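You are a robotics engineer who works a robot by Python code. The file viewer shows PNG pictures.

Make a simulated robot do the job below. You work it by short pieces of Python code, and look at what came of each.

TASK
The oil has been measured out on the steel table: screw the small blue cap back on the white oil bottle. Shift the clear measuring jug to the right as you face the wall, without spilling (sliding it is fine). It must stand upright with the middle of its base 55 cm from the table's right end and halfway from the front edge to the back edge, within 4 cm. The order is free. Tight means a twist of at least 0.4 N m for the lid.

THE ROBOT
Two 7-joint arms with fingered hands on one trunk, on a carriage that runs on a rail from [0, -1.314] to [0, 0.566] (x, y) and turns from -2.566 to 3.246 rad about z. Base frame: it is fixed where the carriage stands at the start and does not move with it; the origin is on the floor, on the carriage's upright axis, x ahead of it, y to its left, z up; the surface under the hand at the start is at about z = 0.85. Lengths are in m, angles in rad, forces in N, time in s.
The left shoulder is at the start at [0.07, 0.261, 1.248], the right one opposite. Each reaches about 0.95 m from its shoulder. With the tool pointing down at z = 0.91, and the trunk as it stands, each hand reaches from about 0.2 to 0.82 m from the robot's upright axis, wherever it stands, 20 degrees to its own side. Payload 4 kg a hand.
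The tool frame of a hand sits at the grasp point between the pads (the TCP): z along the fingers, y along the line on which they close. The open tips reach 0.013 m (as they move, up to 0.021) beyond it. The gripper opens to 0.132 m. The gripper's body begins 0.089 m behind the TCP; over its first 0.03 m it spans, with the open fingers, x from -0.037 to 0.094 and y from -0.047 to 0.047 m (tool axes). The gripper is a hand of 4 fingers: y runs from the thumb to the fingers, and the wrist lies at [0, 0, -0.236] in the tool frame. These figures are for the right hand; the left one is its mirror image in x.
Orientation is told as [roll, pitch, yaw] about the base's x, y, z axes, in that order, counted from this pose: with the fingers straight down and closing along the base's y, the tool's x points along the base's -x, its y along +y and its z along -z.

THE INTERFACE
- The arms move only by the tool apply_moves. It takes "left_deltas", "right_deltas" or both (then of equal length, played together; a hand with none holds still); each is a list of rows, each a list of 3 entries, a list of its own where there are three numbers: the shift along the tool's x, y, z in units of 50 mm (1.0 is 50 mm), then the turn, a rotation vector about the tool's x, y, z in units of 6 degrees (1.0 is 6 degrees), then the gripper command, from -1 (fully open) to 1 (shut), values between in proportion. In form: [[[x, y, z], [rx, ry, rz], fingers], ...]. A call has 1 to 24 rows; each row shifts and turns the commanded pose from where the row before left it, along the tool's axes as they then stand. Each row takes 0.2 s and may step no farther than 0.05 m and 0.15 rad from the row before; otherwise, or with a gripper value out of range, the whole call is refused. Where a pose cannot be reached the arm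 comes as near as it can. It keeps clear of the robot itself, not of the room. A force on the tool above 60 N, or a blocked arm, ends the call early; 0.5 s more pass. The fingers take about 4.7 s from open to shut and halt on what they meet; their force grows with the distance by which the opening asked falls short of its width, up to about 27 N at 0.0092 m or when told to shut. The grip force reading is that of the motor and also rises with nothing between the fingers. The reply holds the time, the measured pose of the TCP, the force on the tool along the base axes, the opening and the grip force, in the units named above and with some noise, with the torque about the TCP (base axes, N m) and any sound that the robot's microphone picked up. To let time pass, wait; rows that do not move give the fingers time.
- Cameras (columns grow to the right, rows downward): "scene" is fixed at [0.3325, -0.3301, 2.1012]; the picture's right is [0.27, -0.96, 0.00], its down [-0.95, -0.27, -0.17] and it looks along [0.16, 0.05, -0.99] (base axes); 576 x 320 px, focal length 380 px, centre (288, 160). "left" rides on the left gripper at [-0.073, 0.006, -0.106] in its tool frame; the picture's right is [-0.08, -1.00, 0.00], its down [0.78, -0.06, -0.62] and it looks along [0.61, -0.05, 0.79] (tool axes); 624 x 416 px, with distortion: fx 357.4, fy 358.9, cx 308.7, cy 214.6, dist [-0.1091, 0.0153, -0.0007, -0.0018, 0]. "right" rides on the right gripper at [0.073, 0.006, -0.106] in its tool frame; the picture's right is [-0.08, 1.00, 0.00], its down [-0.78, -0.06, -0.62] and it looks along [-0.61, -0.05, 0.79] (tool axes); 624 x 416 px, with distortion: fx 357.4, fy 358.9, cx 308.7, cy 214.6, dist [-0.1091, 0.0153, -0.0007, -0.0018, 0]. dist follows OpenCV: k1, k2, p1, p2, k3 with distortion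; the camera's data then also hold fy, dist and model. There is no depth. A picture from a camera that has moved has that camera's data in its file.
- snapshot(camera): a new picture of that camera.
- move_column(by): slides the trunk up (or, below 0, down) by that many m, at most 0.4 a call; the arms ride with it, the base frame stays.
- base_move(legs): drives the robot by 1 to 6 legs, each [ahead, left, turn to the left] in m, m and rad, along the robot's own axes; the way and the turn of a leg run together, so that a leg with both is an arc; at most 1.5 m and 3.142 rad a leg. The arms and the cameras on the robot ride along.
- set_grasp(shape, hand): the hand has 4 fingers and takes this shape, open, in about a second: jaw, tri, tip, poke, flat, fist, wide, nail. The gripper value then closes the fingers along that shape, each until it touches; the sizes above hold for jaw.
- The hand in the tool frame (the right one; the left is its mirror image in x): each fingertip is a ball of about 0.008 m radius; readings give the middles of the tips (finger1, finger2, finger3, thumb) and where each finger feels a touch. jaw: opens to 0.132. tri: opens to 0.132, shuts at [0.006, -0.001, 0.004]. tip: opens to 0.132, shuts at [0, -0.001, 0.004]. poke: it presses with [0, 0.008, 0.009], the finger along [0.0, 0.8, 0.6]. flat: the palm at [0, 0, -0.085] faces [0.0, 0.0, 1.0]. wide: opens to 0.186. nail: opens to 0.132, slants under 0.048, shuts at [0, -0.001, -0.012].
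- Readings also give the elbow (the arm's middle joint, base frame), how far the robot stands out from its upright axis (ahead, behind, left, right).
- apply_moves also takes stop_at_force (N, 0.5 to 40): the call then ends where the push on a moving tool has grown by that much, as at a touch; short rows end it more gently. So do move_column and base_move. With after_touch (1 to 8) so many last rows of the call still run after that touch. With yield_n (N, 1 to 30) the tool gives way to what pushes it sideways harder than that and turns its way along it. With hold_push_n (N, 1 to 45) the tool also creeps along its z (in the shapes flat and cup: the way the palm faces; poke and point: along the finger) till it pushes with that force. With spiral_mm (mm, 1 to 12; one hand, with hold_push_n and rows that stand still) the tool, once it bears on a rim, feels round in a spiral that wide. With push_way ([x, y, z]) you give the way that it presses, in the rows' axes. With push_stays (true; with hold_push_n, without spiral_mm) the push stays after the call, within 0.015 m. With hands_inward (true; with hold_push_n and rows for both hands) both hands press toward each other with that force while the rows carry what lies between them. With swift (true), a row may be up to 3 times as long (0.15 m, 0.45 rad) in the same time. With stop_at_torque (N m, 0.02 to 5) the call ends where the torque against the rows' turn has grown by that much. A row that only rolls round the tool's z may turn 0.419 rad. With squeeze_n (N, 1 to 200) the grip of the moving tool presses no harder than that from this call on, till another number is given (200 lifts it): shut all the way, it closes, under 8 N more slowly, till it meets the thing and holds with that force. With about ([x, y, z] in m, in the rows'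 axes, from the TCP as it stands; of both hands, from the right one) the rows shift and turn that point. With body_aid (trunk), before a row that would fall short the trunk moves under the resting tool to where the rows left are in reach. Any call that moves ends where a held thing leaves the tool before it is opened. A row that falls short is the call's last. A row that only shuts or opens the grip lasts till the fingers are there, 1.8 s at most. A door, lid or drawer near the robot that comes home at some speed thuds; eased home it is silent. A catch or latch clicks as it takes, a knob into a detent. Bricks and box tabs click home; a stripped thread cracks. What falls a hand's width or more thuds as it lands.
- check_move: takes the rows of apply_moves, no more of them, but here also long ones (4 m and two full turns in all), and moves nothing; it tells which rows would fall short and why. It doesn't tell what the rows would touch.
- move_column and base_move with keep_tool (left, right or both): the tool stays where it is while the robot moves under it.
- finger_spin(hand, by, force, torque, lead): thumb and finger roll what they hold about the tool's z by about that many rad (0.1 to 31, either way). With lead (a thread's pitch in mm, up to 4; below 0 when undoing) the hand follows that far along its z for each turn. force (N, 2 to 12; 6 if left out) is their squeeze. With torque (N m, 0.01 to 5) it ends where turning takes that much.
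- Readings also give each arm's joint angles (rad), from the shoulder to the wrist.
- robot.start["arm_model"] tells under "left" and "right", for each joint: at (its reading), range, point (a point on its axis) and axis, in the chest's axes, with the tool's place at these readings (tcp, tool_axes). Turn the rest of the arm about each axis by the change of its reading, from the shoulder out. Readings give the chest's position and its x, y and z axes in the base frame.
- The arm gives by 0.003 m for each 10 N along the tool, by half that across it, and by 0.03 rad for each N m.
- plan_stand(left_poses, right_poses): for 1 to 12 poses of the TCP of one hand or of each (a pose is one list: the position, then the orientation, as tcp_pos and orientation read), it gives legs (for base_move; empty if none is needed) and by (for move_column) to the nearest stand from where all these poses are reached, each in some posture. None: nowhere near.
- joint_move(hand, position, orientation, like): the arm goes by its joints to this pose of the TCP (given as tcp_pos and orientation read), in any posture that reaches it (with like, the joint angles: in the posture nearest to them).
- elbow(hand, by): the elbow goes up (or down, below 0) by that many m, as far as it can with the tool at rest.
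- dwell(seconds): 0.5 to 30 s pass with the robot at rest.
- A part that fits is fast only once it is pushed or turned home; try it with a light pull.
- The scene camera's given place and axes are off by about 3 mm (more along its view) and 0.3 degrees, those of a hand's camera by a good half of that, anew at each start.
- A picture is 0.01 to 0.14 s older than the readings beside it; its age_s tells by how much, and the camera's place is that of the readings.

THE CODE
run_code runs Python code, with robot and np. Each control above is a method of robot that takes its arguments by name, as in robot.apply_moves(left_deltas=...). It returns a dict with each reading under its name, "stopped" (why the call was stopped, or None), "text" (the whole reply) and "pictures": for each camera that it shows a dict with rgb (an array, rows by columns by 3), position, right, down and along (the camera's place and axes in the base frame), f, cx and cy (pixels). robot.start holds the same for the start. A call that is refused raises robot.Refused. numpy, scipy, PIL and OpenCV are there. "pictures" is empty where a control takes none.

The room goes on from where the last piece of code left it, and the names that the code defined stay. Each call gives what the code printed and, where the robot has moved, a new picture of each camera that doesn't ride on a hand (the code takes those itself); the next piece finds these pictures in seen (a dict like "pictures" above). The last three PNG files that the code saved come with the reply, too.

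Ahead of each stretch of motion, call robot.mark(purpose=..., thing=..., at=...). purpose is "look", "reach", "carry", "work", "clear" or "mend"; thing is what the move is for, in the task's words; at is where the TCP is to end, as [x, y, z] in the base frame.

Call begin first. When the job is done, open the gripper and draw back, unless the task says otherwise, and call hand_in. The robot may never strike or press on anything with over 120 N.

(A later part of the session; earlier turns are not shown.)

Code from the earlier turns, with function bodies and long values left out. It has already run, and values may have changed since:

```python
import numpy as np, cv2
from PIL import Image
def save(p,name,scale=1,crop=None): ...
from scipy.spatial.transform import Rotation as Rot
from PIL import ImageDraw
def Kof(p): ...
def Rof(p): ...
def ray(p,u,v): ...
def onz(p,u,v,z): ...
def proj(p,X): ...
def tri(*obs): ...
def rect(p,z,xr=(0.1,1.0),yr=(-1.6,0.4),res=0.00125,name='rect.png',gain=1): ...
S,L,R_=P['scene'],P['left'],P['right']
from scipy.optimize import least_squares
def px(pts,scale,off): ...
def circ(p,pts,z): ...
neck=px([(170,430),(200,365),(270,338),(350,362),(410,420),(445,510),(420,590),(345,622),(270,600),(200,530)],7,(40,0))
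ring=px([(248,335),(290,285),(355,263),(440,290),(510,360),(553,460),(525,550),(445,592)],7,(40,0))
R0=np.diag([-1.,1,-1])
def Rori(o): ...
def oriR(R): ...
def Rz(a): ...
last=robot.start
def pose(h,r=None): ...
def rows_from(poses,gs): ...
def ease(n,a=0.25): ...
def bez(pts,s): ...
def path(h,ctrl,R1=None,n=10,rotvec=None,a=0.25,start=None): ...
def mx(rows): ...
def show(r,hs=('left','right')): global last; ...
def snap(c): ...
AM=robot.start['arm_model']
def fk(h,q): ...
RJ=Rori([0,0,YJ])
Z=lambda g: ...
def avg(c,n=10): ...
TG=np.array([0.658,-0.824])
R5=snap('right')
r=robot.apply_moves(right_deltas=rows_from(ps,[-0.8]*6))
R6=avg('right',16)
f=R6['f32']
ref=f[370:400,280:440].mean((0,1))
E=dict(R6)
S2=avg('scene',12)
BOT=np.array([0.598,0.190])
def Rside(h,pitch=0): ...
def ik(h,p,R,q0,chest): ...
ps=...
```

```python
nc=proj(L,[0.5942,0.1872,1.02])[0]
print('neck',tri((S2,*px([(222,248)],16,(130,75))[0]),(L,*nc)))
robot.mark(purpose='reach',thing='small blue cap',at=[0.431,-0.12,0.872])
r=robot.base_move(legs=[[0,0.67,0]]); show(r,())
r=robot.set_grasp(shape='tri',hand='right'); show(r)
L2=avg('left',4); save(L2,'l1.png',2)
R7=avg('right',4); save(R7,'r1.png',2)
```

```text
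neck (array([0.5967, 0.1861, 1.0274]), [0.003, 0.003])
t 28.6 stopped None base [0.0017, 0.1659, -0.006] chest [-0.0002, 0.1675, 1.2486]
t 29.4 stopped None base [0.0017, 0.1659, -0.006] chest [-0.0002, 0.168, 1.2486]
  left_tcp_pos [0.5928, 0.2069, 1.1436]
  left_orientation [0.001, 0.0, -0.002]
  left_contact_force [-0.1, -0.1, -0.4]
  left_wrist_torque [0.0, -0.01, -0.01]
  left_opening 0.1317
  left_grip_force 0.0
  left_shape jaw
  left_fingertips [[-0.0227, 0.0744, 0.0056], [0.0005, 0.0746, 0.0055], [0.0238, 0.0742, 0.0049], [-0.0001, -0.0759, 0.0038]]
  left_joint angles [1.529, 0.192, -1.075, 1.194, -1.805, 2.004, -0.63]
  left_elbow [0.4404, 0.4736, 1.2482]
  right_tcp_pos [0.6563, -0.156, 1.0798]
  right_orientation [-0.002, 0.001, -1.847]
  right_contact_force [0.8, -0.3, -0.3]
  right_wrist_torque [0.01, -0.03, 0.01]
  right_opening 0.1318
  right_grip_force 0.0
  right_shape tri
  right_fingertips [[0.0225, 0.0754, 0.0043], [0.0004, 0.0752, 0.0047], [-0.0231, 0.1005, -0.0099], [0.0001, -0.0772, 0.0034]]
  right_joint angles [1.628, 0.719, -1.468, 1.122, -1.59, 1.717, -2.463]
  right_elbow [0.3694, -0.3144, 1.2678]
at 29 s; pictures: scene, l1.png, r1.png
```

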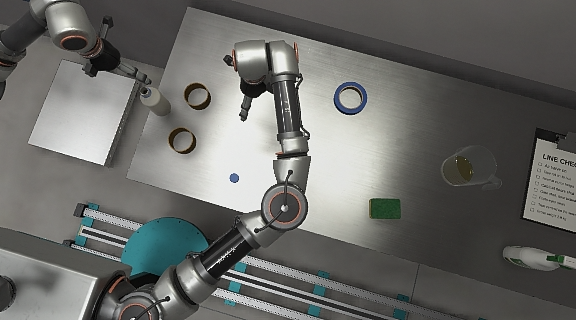

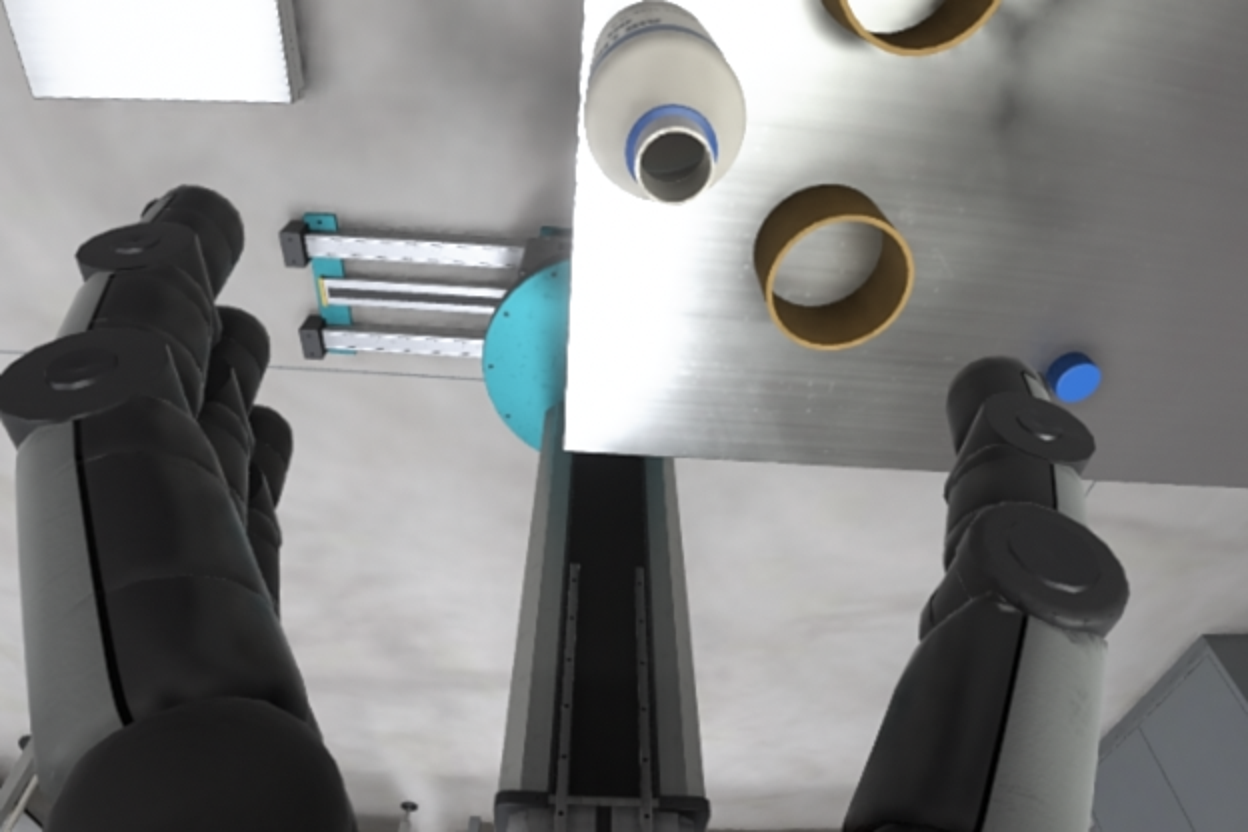

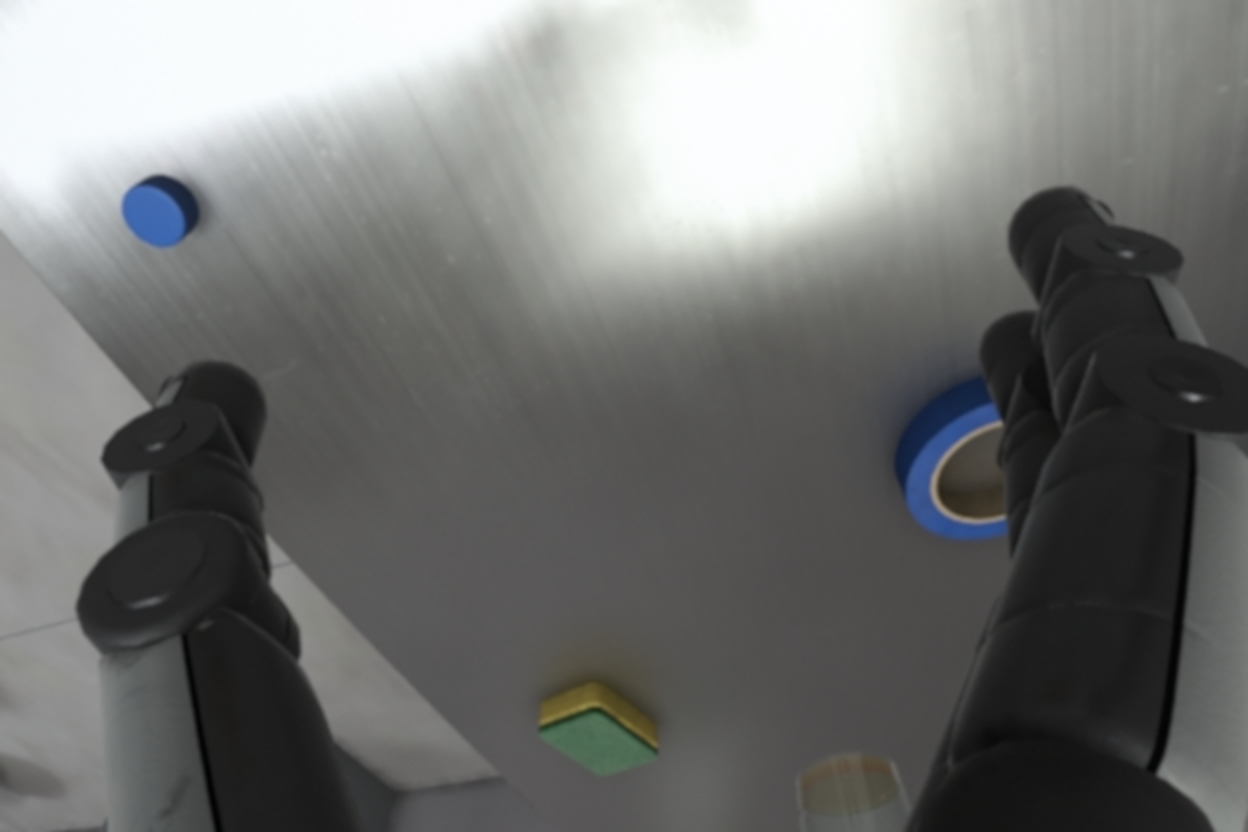

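```python
save(L2,'l1.png',9,(275,0,395,115))
save(R7,'r1.png',16,(50,78,110,132))
```

```text
at 29 s; pictures: l1.png, r1.png
```

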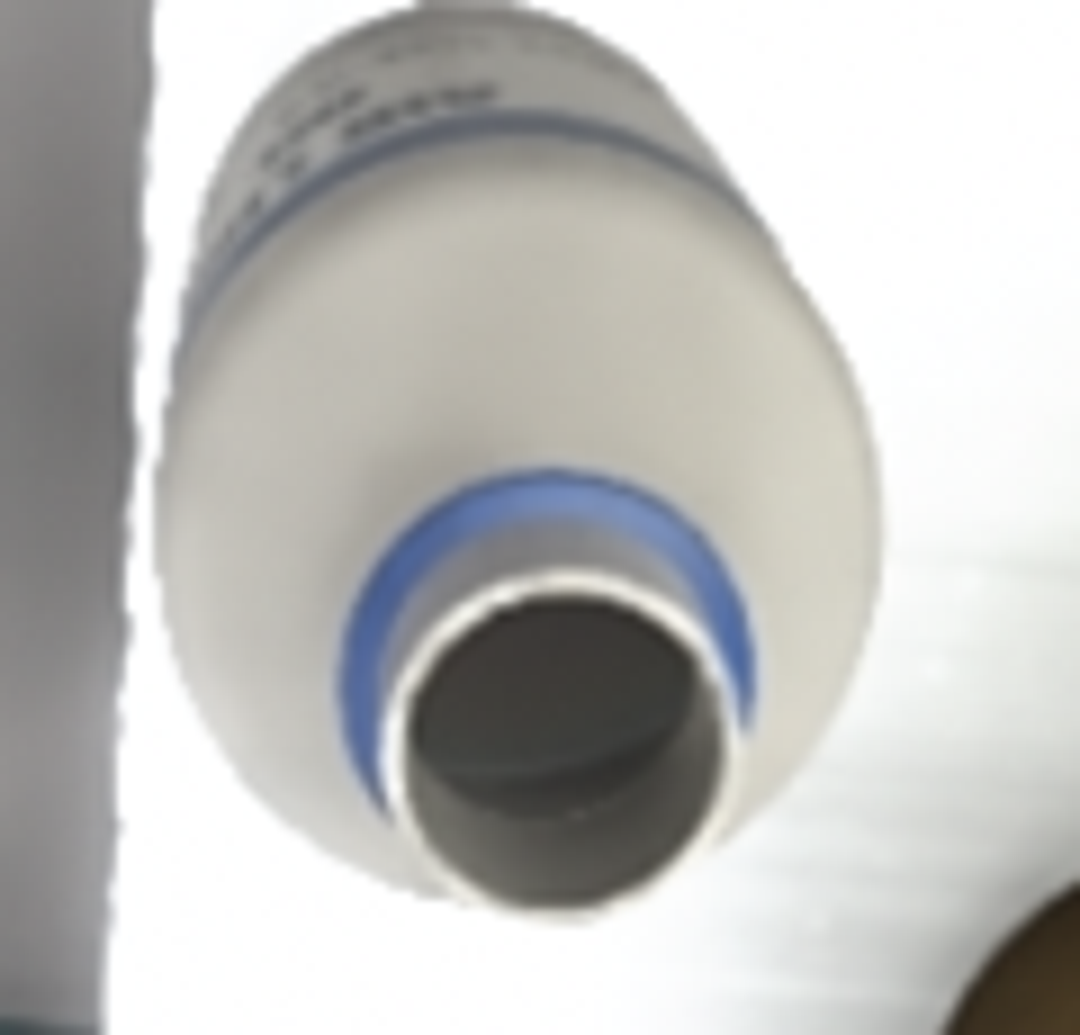

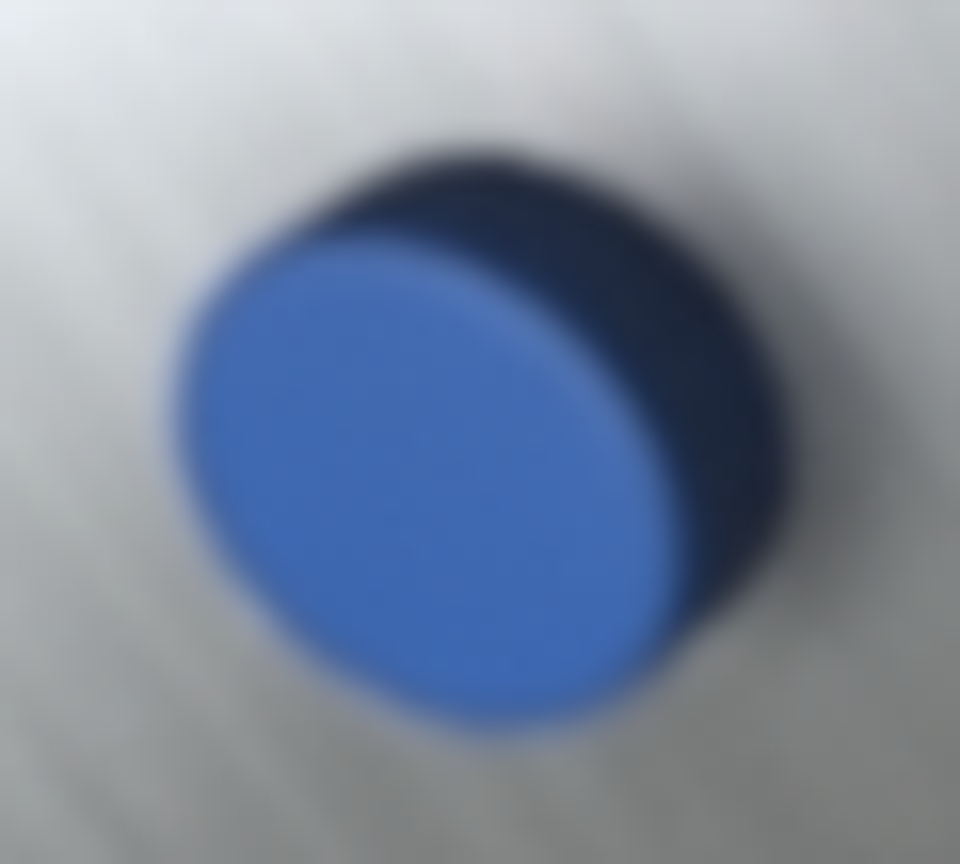

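```python
neck2=px([(380,760),(410,665),(480,595),(565,570),(660,600),(725,670),(746,745),(715,845),(640,910),(565,926),(470,903),(405,840)],9,(275,0))
ring2=px([(337,690),(360,595),(440,505),(550,466),(660,500),(730,580),(758,680),(355,770)],9,(275,0))
sh2=px([(155,510),(190,670),(290,820),(800,760),(865,640),(884,520),(850,370)],9,(275,0))
for z in [1.0,1.005,1.01,1.015,1.02]:
    print(z,'neck',circ(L,neck,z)[0],circ(L2,neck2,z)[0],'ring',circ(L,ring,z)[0],circ(L2,ring2,z)[0])
print(circ(L2,sh2,0.965))
cT=px([(170,420),(205,300),(290,235),(380,228),(500,275),(620,395),(688,540),(650,670),(510,740),(370,700),(240,590)],16,(50,78))
cB=px([(400,160),(480,145),(600,185),(720,290),(795,450),(775,550)],16,(50,78))
print('B',circ(R7,cB,.85))
for z in [.862,.864,.866,.868]: print(z,circ(R7,cT,z))
```

```text
1.0 neck [0.588  0.1995 0.0142] [0.588  0.1876 0.0139] ring [0.5932 0.189  0.016 ] [0.5932 0.1895 0.016 ]
1.005 neck [0.5895 0.1964 0.014 ] [0.5896 0.1881 0.0137] ring [0.5947 0.1862 0.0157] [0.5946 0.19   0.0157]
1.01 neck [0.5911 0.1934 0.0137] [0.5911 0.1886 0.0134] ring [0.5961 0.1833 0.0154] [0.5961 0.1904 0.0154]
1.015 neck [0.5926 0.1903 0.0134] [0.5927 0.1891 0.0131] ring [0.5976 0.1804 0.015 ] [0.5975 0.1909 0.0151]
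1.02 neck [0.5942 0.1872 0.0131] [0.5943 0.1897 0.0128] ring [0.599  0.1776 0.0147] [0.599  0.1914 0.0147]
(array([0.5944, 0.1895, 0.0309]), np.float64(0.0005308341968185831))
B (array([ 0.4269, -0.1232,  0.0163]), np.float64(0.00023865409812206737))
0.862 (array([ 0.4253, -0.1235,  0.0163]), np.float64(0.000489943902205553))
0.864 (array([ 0.4269, -0.1233,  0.0162]), np.float64(0.0004869251473231355))
0.866 (array([ 0.4285, -0.1231,  0.0161]), np.float64(0.00048390639239275293))
0.868 (array([ 0.4301, -0.1229,  0.016 ]), np.float64(0.00048088763746725535))
at 29 s; pictures: none, as the robot has not moved
```

```python
BOT=np.array([0.594,0.1893]); CAP=np.array([0.4285,-0.1228])
RL=Rside(np.deg2rad(-40)); gL=np.r_[BOT,0.91]; pre=gL-RL[:,2]*0.085
YC=np.deg2rad(-60); RC=Rori([0,0,YC])
n=20
psL=path('left',[[0.53,0.30,1.12],pre+[-0.03,0.04,0.03],pre],RL,n=n,a=0.25)
hov=np.r_[CAP,0.905]-RC[:,0]*0.006
psR=path('right',[hov+[0.02,0,0.12],hov],RC,n=n,a=0.3)
hp=np.array([[x,y,z] for x in(-.04,0,.04) for y in (-.085,0,.082) for z in (.015,-.05,-.138)]+[[-.094,0,-.089],[.05,0,-.2]])
for p,R in psL[::2]:
    W=p+hp@R.T
    d=lambda c,r,top: np.min(np.hypot(np.maximum(np.linalg.norm(W[:,:2]-c,axis=1)-r,0),np.maximum(W[:,2]-top,0)))
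    print(p,round(d(BOT,.032,1.017),3),round(d([.503,.083],.045,.905),3),round(W[:,2].min(),3))
rl=rows_from(psL,np.linspace(-1,-0.6,n)); rr=rows_from(psR,np.minimum(np.linspace(-1,0.45,n),0.24))
print(mx(rl),mx(rr))
print(robot.check_move(left_deltas=rl+[[[0,0,1.7],[0,0,0],-.6]],right_deltas=rr+[[[0,0,0.7],[0,0,0],.24]])['text'])
```

```text
[0.5928 0.2069 1.1436] 0.112 0.224 1.129
[0.5878 0.2141 1.1414] 0.109 0.222 1.124
[0.5738 0.2331 1.1311] 0.1 0.211 1.106
[0.5544 0.2553 1.1054] 0.085 0.187 1.069
[0.538  0.2695 1.0697] 0.064 0.155 1.025
[0.526  0.2753 1.0292] 0.05 0.121 0.979
[0.5191 0.2741 0.9884] 0.048 0.091 0.936
[0.5175 0.2669 0.9516] 0.051 0.069 0.901
[0.5213 0.2558 0.9243] 0.046 0.056 0.878
[0.5266 0.2471 0.9127] 0.04 0.046 0.871
[0.5289 0.2439 0.91  ] 0.038 0.043 0.86
(np.float64(0.021324893159250957), np.float64(0.11251460856111384)) (np.float64(0.025010320811254635), np.float64(0.05712888615308918))
every row is in reach
left fingertips at the last pose, as now bent (base frame): [[0.645, 0.243, 0.933], [0.645, 0.243, 0.91], [0.645, 0.243, 0.887], [0.548, 0.128, 0.91]]
right fingertips at the last pose, as now bent (base frame): [[0.486, -0.071, 0.865], [0.497, -0.091, 0.865], [0.53, -0.099, 0.88], [0.366, -0.167, 0.867]]
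at 29 s; pictures: scene
```

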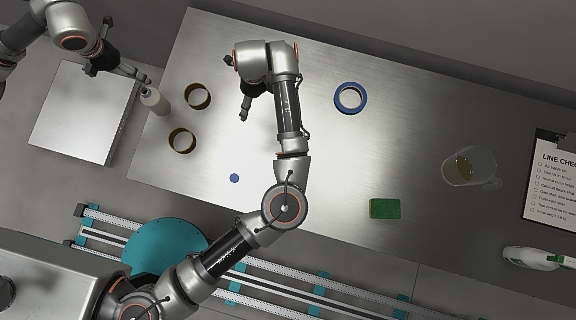

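```python
robot.mark(purpose='reach',thing='small blue cap and white oil bottle',at=[float(hov[0]),float(hov[1]),0.872])
r=robot.apply_moves(left_deltas=rl,right_deltas=rr); show(r)
L3=avg('left',3); save(L3,'l1.png',2)
R8=avg('right',4); save(R8,'r1.png',2)
```

```text
t 34.2 stopped None base [0.0017, 0.1659, -0.006] chest [-0.0001, 0.1679, 1.2489]
  left_tcp_pos [0.5289, 0.2434, 0.9085]
  left_orientation [2.746, -1.568, 2.843]
  left_contact_force [-0.5, -0.1, -0.7]
  left_wrist_torque [0.02, 0.0, -0.02]
  left_opening 0.1068
  left_grip_force 0.1
  left_shape jaw
  left_fingertips [[-0.0242, 0.0612, 0.0062], [-0.0005, 0.0611, 0.0055], [0.0227, 0.0611, 0.0062], [0.0002, -0.0606, 0.0041]]
  left_joint angles [0.089, 0.663, -0.613, 1.941, -2.88, 0.021, -1.248]
  left_elbow [0.1256, 0.643, 0.9493]
  right_tcp_pos [0.4336, -0.1276, 0.9047]
  right_orientation [0.0, -0.001, -1.048]
  right_contact_force [0.4, 0.5, 0.3]
  right_wrist_torque [-0.01, -0.02, -0.02]
  right_opening 0.0503
  right_grip_force 0.1
  right_shape tri
  right_fingertips [[0.0233, 0.033, 0.0054], [0.0, 0.0331, 0.0048], [-0.0231, 0.1005, -0.0099], [0.0003, -0.0346, 0.0039]]
  right_joint angles [1.323, 1.089, -1.576, 2.0, -1.772, 1.414, -2.737]
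  right_elbow [0.2639, -0.4088, 1.1982]
  left joints allow a turn about the tool's z of [1.745, -5.236]
  right joints allow a turn about the tool's z of [5.76, -0.175]
at 34 s; pictures: scene, l1.png, r1.png
```

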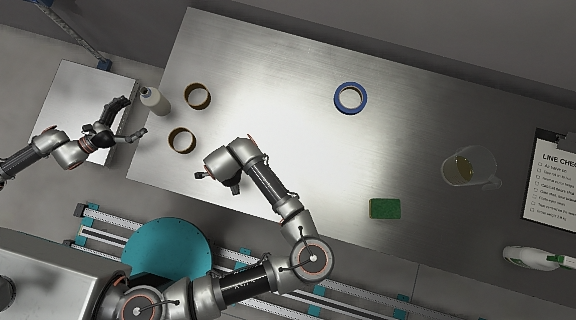

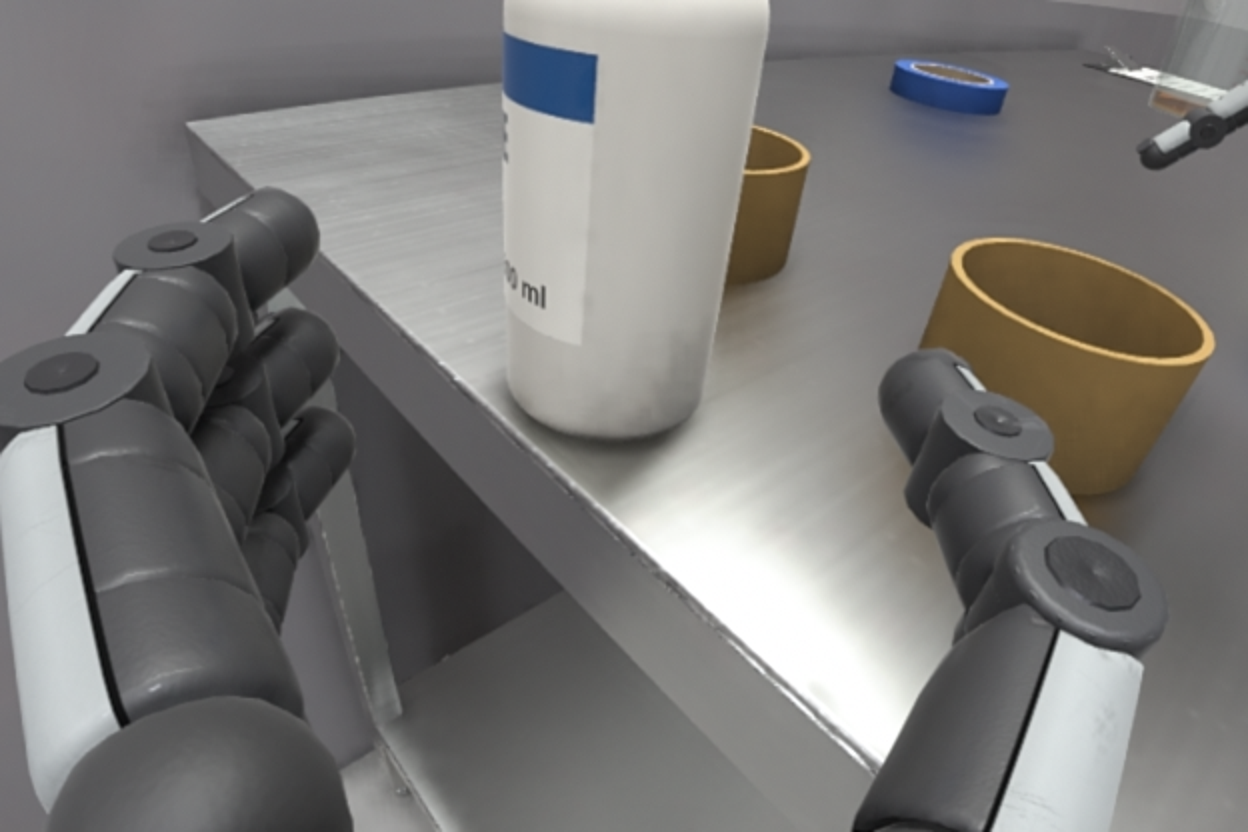

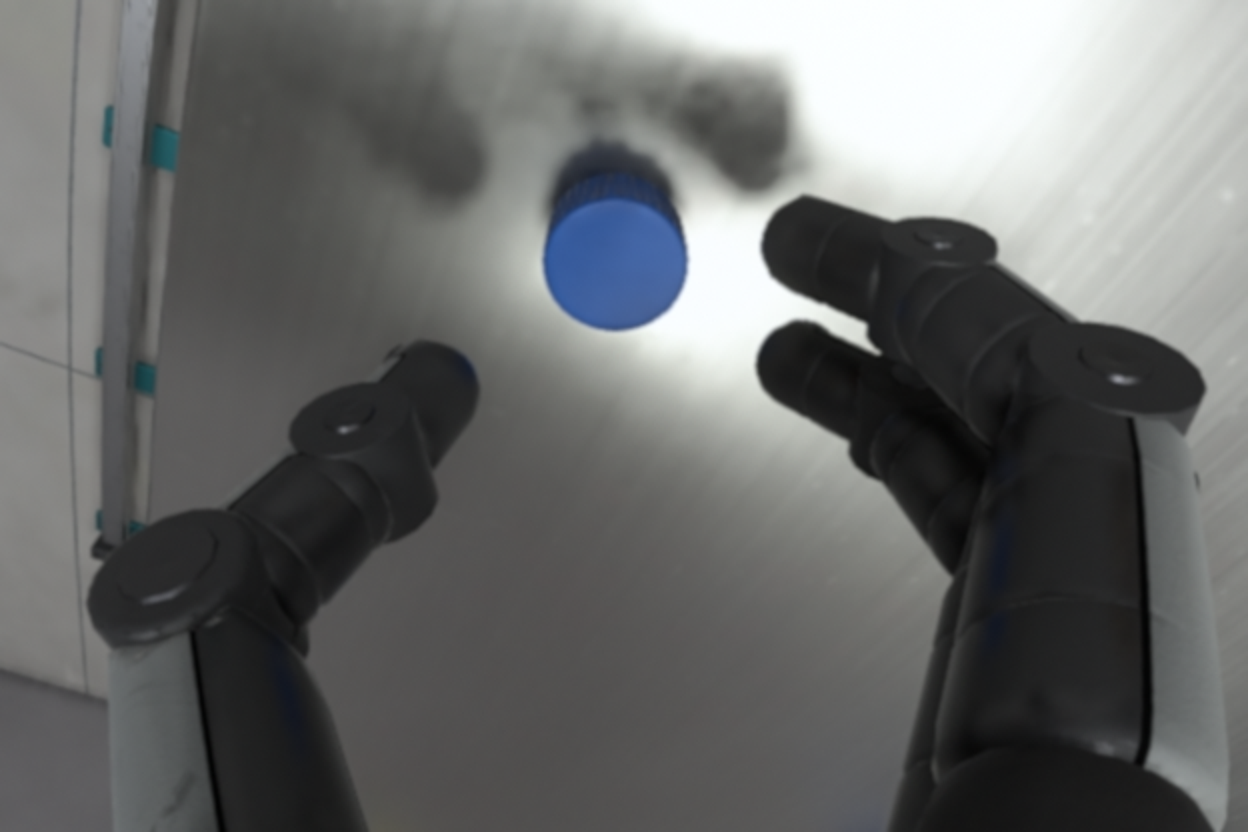

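```python
from scipy.ndimage import map_coordinates
def overlay(p,circles,name,scale,crop,gain=1.0):
    im=Image.fromarray((255*(p['rgb']/255.)**(1/gain)).astype(np.uint8)).crop(crop); im=im.resize((im.width*scale,im.height*scale),Image.BICUBIC); d=ImageDraw.Draw(im)
    t=np.linspace(0,2*np.pi,48,endpoint=False)
    for (x,y,z,rad),col in circles:
        uv=proj(p,np.stack([x+rad*np.cos(t),y+rad*np.sin(t),np.full_like(t,z)],1))
        for u,v in (uv+.5-np.array(crop[:2]))*scale: d.ellipse([u-1.5,v-1.5,u+1.5,v+1.5],fill=col)
    im.save(name)
def edgepts(p,img,c,rmin,rmax,sign=-1,angs=None):
    pts=[]
    for a in (angs if angs is not None else np.linspace(0,2*np.pi,36,endpoint=False)):
        rs=np.arange(rmin,rmax,0.1); u=c[0]+rs*np.cos(a); v=c[1]+rs*np.sin(a)
        g=np.gradient(map_coordinates(img,[v,u],order=3)); k=np.argmax(sign*g); pts.append((u[k],v[k]))
    return pts
b=cv2.GaussianBlur(R8['f32'][...,2]-R8['f32'][...,0],(0,0),0.7)
cT8=edgepts(R8,b,(307.5,131),27,41)
for z in [.862,.864,.866,.868]: print(z,circ(R8,cT8,z),circ(R7,cT,z)[0])
c=circ(R8,cT8,.866)[0]
overlay(R8,[((c[0],c[1],.866,c[2]),'red'),((c[0],c[1],.85,c[2]),'yellow')],'r1.png',8,(255,65,365,175),1.5)
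# bottle silhouette
def vline(p,u,v):
    o,w=ray(p,u/2-.5,v/2-.5); return o,np.arctan2(w[1],w[0])
for (a,b_) in [((503,50),(763,50)),((504,200),(738,200)),((506,340),(713,340))]:
    o,a1=vline(L3,*a);_,a2=vline(L3,*b_); m=(a1+a2)/2; D=np.linalg.norm(BOT-o[:2])
    print(o[:2]+D*np.array([np.cos(m),np.sin(m)]),D*np.sin(abs(a1-a2)/2))
print(circ(L3,px([(512,395),(550,427),(610,439),(665,430),(698,405)],2,(0,0)),0.853))
```

```text
0.862 (array([ 0.431 , -0.1264,  0.0161]), np.float64(0.00019667964644333458)) [ 0.4253 -0.1235  0.0163]
0.864 (array([ 0.4306, -0.1256,  0.0159]), np.float64(0.00019402719018794465)) [ 0.4269 -0.1233  0.0162]
0.866 (array([ 0.4302, -0.1247,  0.0157]), np.float64(0.00019137473392897078)) [ 0.4285 -0.1231  0.0161]
0.868 (array([ 0.4298, -0.1239,  0.0155]), np.float64(0.00018872227766990844)) [ 0.4301 -0.1229  0.016 ]
[0.5933 0.1885] 0.03144572689677599
[0.5933 0.1886] 0.03155547380912463
[0.5935 0.1887] 0.03153695860322703
(array([0.5956, 0.1871, 0.0316]), np.float64(0.0002033281676760909))
at 34 s; pictures: r1.png
```

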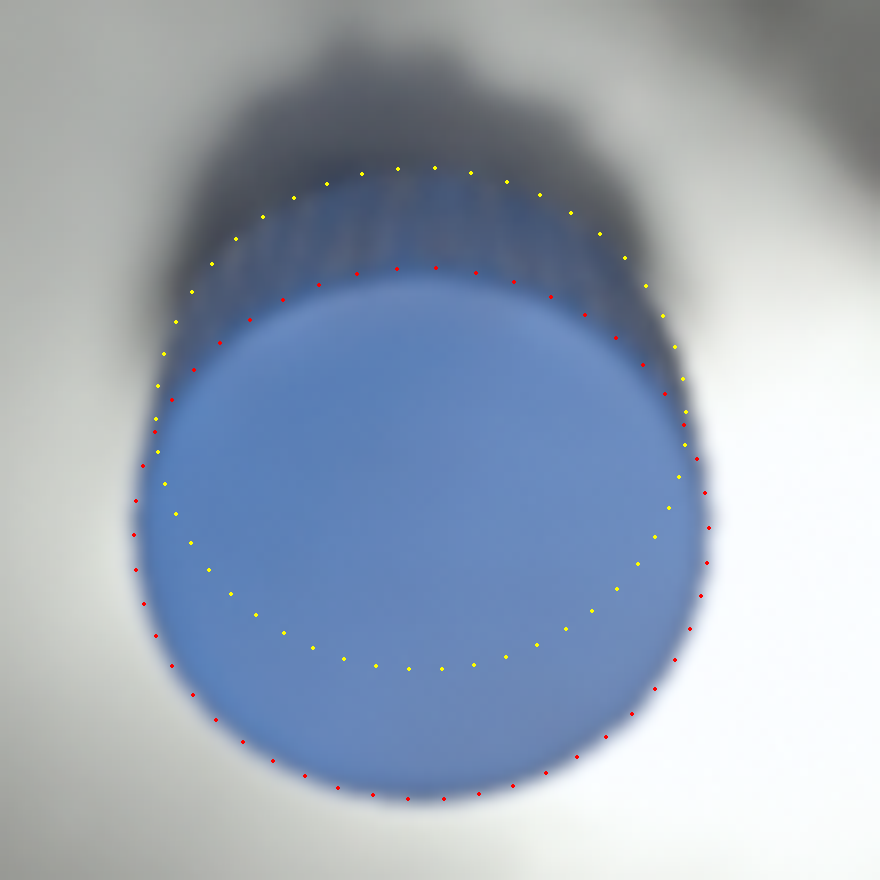

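```python
def tipsov(p,h,name,crop,scale,extra=[]):
    pos,R=pose(h); im=Image.fromarray((255*(p['rgb']/255.)**(1/1.6)).astype(np.uint8)).crop(crop); im=im.resize((im.width*scale,im.height*scale),Image.BICUBIC); d=ImageDraw.Draw(im)
    for t in last[h+'_fingertips']:
        c=pos+R@np.array(t); w=c-p['position']; w/=np.linalg.norm(w); a=np.cross(w,[1,0,0.3]);a/=np.linalg.norm(a);b=np.cross(w,a)
        th=np.linspace(0,6.283,30)[:,None]; uv=proj(p,c+0.008*(a*np.cos(th)+b*np.sin(th)))
        for u,v in (uv+.5-np.array(crop[:2]))*scale: d.ellipse([u-1.5,v-1.5,u+1.5,v+1.5],fill='red')
    im.save(name); print(h,'cam in tool',R.T@(p['position']-pos))
tipsov(R8,'right','r1.png',(180,80,450,230),5)
tipsov(L3,'left','l1.png',(90,80,520,260),3)
```

```text
right cam in tool [ 0.0717  0.0038 -0.1057]
left cam in tool [-0.0744  0.0056 -0.1064]
at 34 s; pictures: r1.png, l1.png
```

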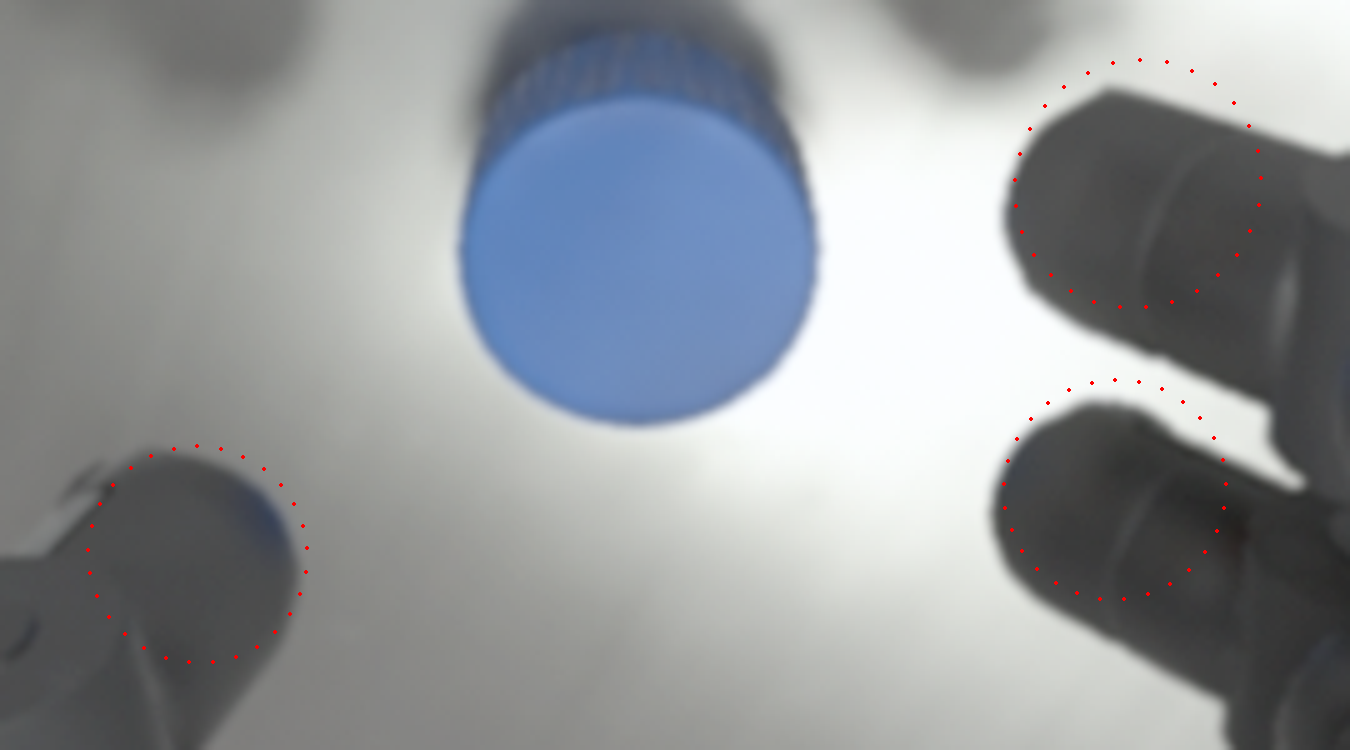

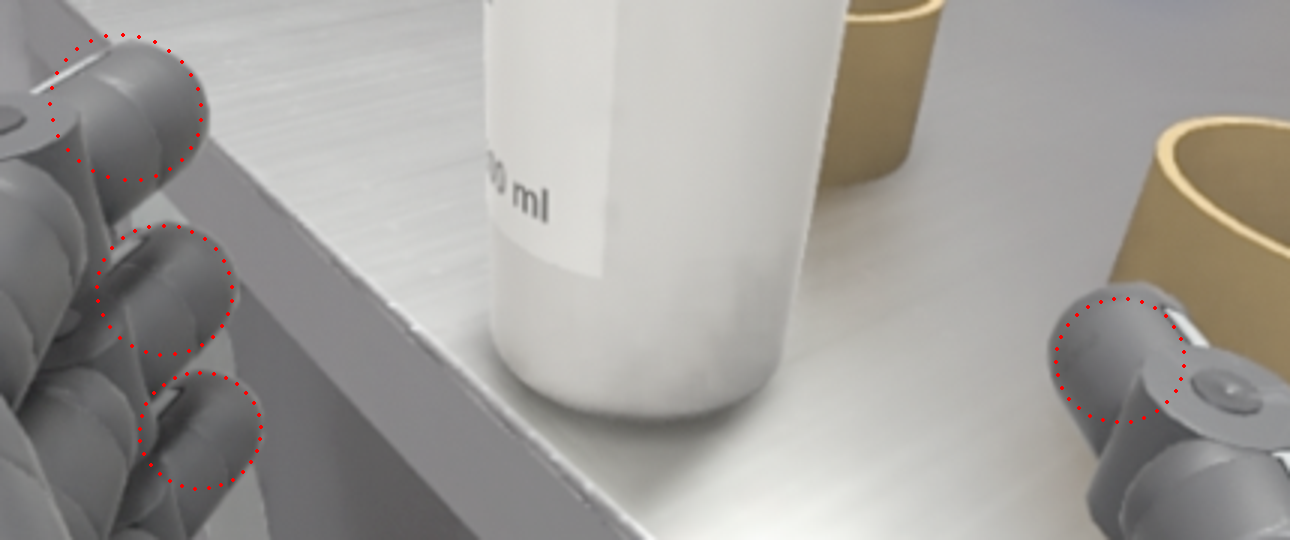

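```python
MNT={}
for h,p in (('left',L),('right',R_)):
    Rt=Rori(robot.start[h+'_orientation']) if h=='right' else None
MNT['right']=(np.array([0.0734,0.0058,-0.1061]), Rof(R_)@R0)
MNT['left']=(np.array([-0.0734,0.0058,-0.1061]), Rof(L)@R0)
def campose(h,p):
    t,M=MNT[h]; R=Rot.from_matrix(Rof(p).T@M).as_matrix(); return np.array(p['position'])-R@t,R
pr,Rr=campose('right',R8); pl,Rl=campose('left',L3); print(pr,oriR(Rr),pl)
CAP=np.array([0.4300,-0.1243])
print('cap in tool',Rr.T@(np.r_[CAP,0.867]-pr),'bottle in tool',Rl.T@(np.array([0.5937,0.1886,0.91])-pl))
tR=np.r_[CAP,0.871]-RC@np.array([0.0055,-0.001,0])
tL=np.array([0.5937,0.1886,0.91])-RL[:,2]*0.002
psR=path('right',[tR+[0,0,0.015],tR],RC,n=8,start=(pr,RC),a=0.4); psL=path('left',[tL],RL,n=8,start=(pl,RL),a=0.4)
r=robot.apply_moves(left_deltas=rows_from(psL,np.linspace(-0.6,-0.35,8)),right_deltas=rows_from(psR,[0.24]*8)); show(r)
r=robot.apply_moves(right_deltas=[[[0,0,0.0325],[0,0,0],0.24]]*4,stop_at_force=2); show(r,('right',))
L4=avg('left',2); save(L4,'l1.png',2)
R9=avg('right',4); save(R9,'r1.png',2); print(campose('right',R9)[0],campose('left',L4)[0])
```

```text
[ 0.433  -0.1298  0.9041] [ 0.0042  0.0005 -1.0495] [0.5284 0.2432 0.9095]
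cap in tool [ 0.0062 -0.      0.0371] bottle in tool [-0.0002  0.0002  0.0851]
t 36.3 stopped None base [0.0017, 0.1659, -0.006] chest [-0.0001, 0.168, 1.2485]
  left_tcp_pos [0.5932, 0.1905, 0.9094]
  left_orientation [2.58, -1.566, 3.005]
  left_contact_force [0.7, 0.2, 0.5]
  left_wrist_torque [0.0, -0.03, -0.01]
  left_opening 0.0891
  left_grip_force 0.0
  left_shape jaw
  left_fingertips [[-0.0228, 0.0513, 0.0053], [0.0004, 0.0514, 0.0049], [0.0233, 0.0516, 0.005], [-0.0001, -0.0532, 0.0042]]
  left_joint angles [0.29, 0.508, -0.737, 1.693, -2.532, -0.002, -1.614]
  left_elbow [0.1924, 0.592, 0.9312]
  right_tcp_pos [0.434, -0.1288, 0.8719]
  right_orientation [0.001, 0.0, -1.05]
  right_contact_force [-0.2, 0.3, -0.9]
  right_wrist_torque [0.02, 0.0, -0.03]
  right_opening 0.0503
  right_grip_force 0.1
  right_shape tri
  right_fingertips [[0.0233, 0.033, 0.0054], [0.0, 0.0331, 0.0048], [-0.0235, 0.1014, -0.0111], [0.0003, -0.0346, 0.0039]]
  right_joint angles [1.267, 1.066, -1.599, 1.962, -1.822, 1.358, -2.74]
  right_elbow [0.266, -0.4061, 1.186]
  left joints allow a turn about the tool's z of [1.745, -5.236]
  right joints allow a turn about the tool's z of [5.76, -0.175]
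t 37.6 stopped None base [0.0017, 0.1659, -0.006] chest [-0.0001, 0.168, 1.2485]
  right_tcp_pos [0.4343, -0.1274, 0.8644]
  right_orientation [0.001, 0.0, -1.05]
  right_contact_force [-0.8, -0.2, -1.1]
  right_wrist_torque [-0.02, -0.01, -0.01]
  right_opening 0.0503
  right_grip_force 0.1
  right_shape tri
  right_fingertips [[0.0233, 0.033, 0.0054], [0.0, 0.0331, 0.0048], [-0.0235, 0.1014, -0.0111], [0.0003, -0.0346, 0.0039]]
  right_joint angles [1.257, 1.063, -1.602, 1.955, -1.833, 1.346, -2.74]
  right_elbow [0.267, -0.403, 1.1818]
  right joints allow a turn about the tool's z of [5.76, -0.175]
[ 0.4331 -0.1292  0.8653] [0.5923 0.1911 0.9096]
at 38 s; pictures: scene, l1.png, r1.png
```

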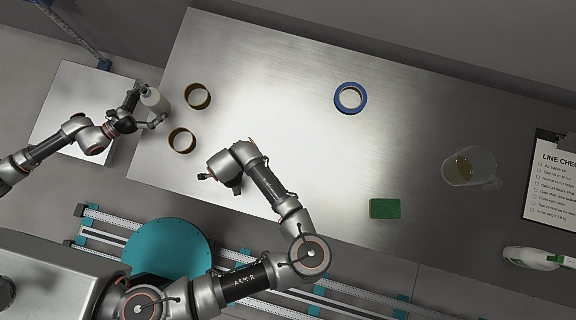

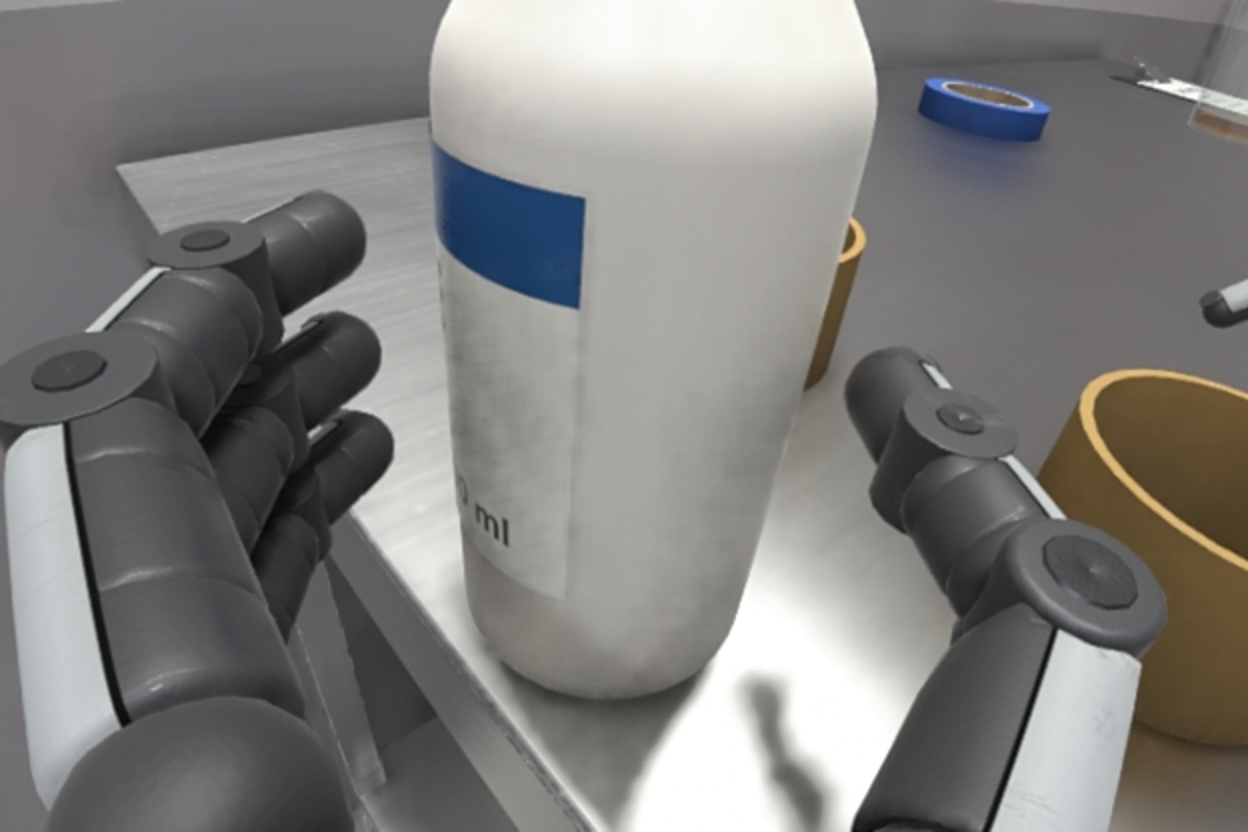

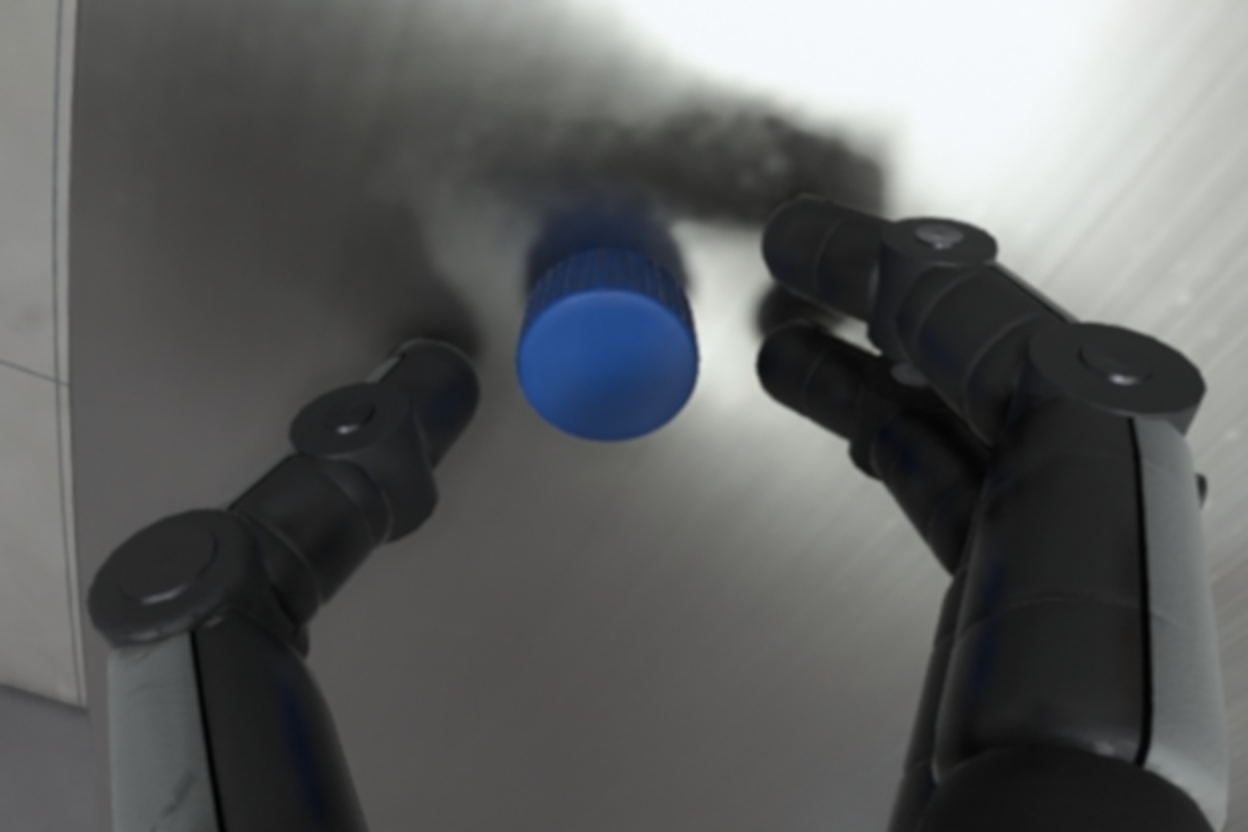

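```python
def captop(p,c=(304,182),rr=(32,52)):
    b=cv2.GaussianBlur(p['f32'][...,2]-p['f32'][...,0],(0,0),0.7)
    return edgepts(p,b,c,*rr)
cT9=captop(R9)
for z in [.862,.864,.866,.868,.87]: print(z,circ(R9,cT9,z),circ(R8,cT8,z)[0])
c=circ(R9,cT9,.866)[0]
overlay(R9,[((c[0],c[1],.866,c[2]),'red'),((c[0],c[1],.85,c[2]),'yellow')],'r1.png',8,(245,110,365,230),1.5)
```

```text
0.862 (array([ 0.4307, -0.1283,  0.0166]), np.float64(0.0002060895975289287)) [ 0.431  -0.1264  0.0161]
0.864 (array([ 0.4302, -0.1271,  0.0163]), np.float64(0.00020232540341144287)) [ 0.4306 -0.1256  0.0159]
0.866 (array([ 0.4296, -0.1259,  0.016 ]), np.float64(0.0001985612092828687)) [ 0.4302 -0.1247  0.0157]
0.868 (array([ 0.4291, -0.1247,  0.0157]), np.float64(0.00019479701516211118)) [ 0.4298 -0.1239  0.0155]
0.87 (array([ 0.4286, -0.1235,  0.0154]), np.float64(0.00019103282104018272)) [ 0.4294 -0.123   0.0153]
at 38 s; pictures: r1.png
```

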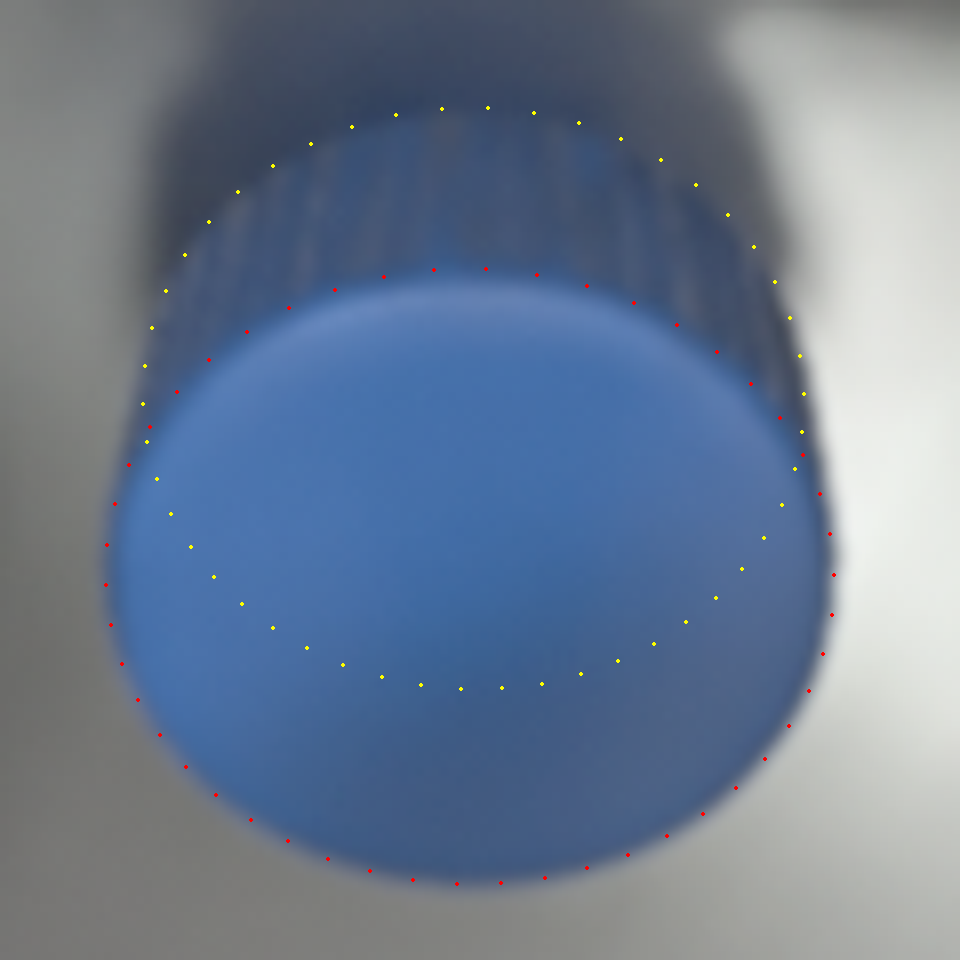

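```python
r=robot.apply_moves(left_deltas=[Z(0.4)]*3,right_deltas=[Z(1)]*3,squeeze_n=200); show(r)
L5=avg('left',3); save(L5,'l1.png',2)
R10=avg('right',4); save(R10,'r1.png',2); print(campose('right',R10)[0],campose('left',L5)[0])
```

```text
t 40.3 stopped None base [0.0017, 0.1659, -0.006] chest [-0.0002, 0.1678, 1.2485]
  left_tcp_pos [0.5934, 0.1902, 0.9095]
  left_orientation [2.839, -1.568, 2.747]
  left_contact_force [-0.5, -1.3, 0.2]
  left_mean force [-0.19, -0.47, -0.1]
  left_wrist_torque [0.05, -0.02, 0.01]
  left_opening 0.0554
  left_grip_force 26.8
  left_shape jaw
  left_fingertips [[-0.0228, 0.0331, 0.0047], [-0.0002, 0.0324, 0.0055], [0.0231, 0.0328, 0.0054], [-0.0001, -0.0397, 0.0029]]
  left_touch [[-0.0224, 0.0281, 0.0048], [0.0002, 0.0283, 0.0047], [0.0227, 0.0281, 0.0048], [-0.0004, -0.0335, 0.0026]]
  left_joint angles [0.29, 0.508, -0.735, 1.693, -2.534, -0.002, -1.613]
  left_elbow [0.1924, 0.592, 0.9312]
  right_tcp_pos [0.4342, -0.1276, 0.8644]
  right_orientation [0.001, 0.0, -1.05]
  right_contact_force [-1.1, 0.2, 0.4]
  right_mean force [-0.07, 0.05, -0.01]
  right_wrist_torque [-0.03, 0.0, -0.01]
  right_opening 0.021
  right_grip_force 18.7
  right_shape tri
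  right_fingertips [[0.0233, 0.011, 0.0053], [0.0, 0.0219, 0.0047], [-0.023, 0.0838, 0.0011], [-0.0002, -0.0195, 0.0028]]
  right_touch [[0.0187, 0.0084, 0.0051], [0.0022, 0.0163, 0.0042], None, [0.0008, -0.0134, 0.0021]]
  right_joint angles [1.257, 1.063, -1.602, 1.957, -1.833, 1.346, -2.74]
  right_elbow [0.267, -0.403, 1.1818]
  left joints allow a turn about the tool's z of [1.745, -5.236]
  right joints allow a turn about the tool's z of [5.76, -0.175]
[ 0.433  -0.1293  0.8654] [0.5923 0.1908 0.9097]
at 40 s; pictures: scene, l1.png, r1.png
```

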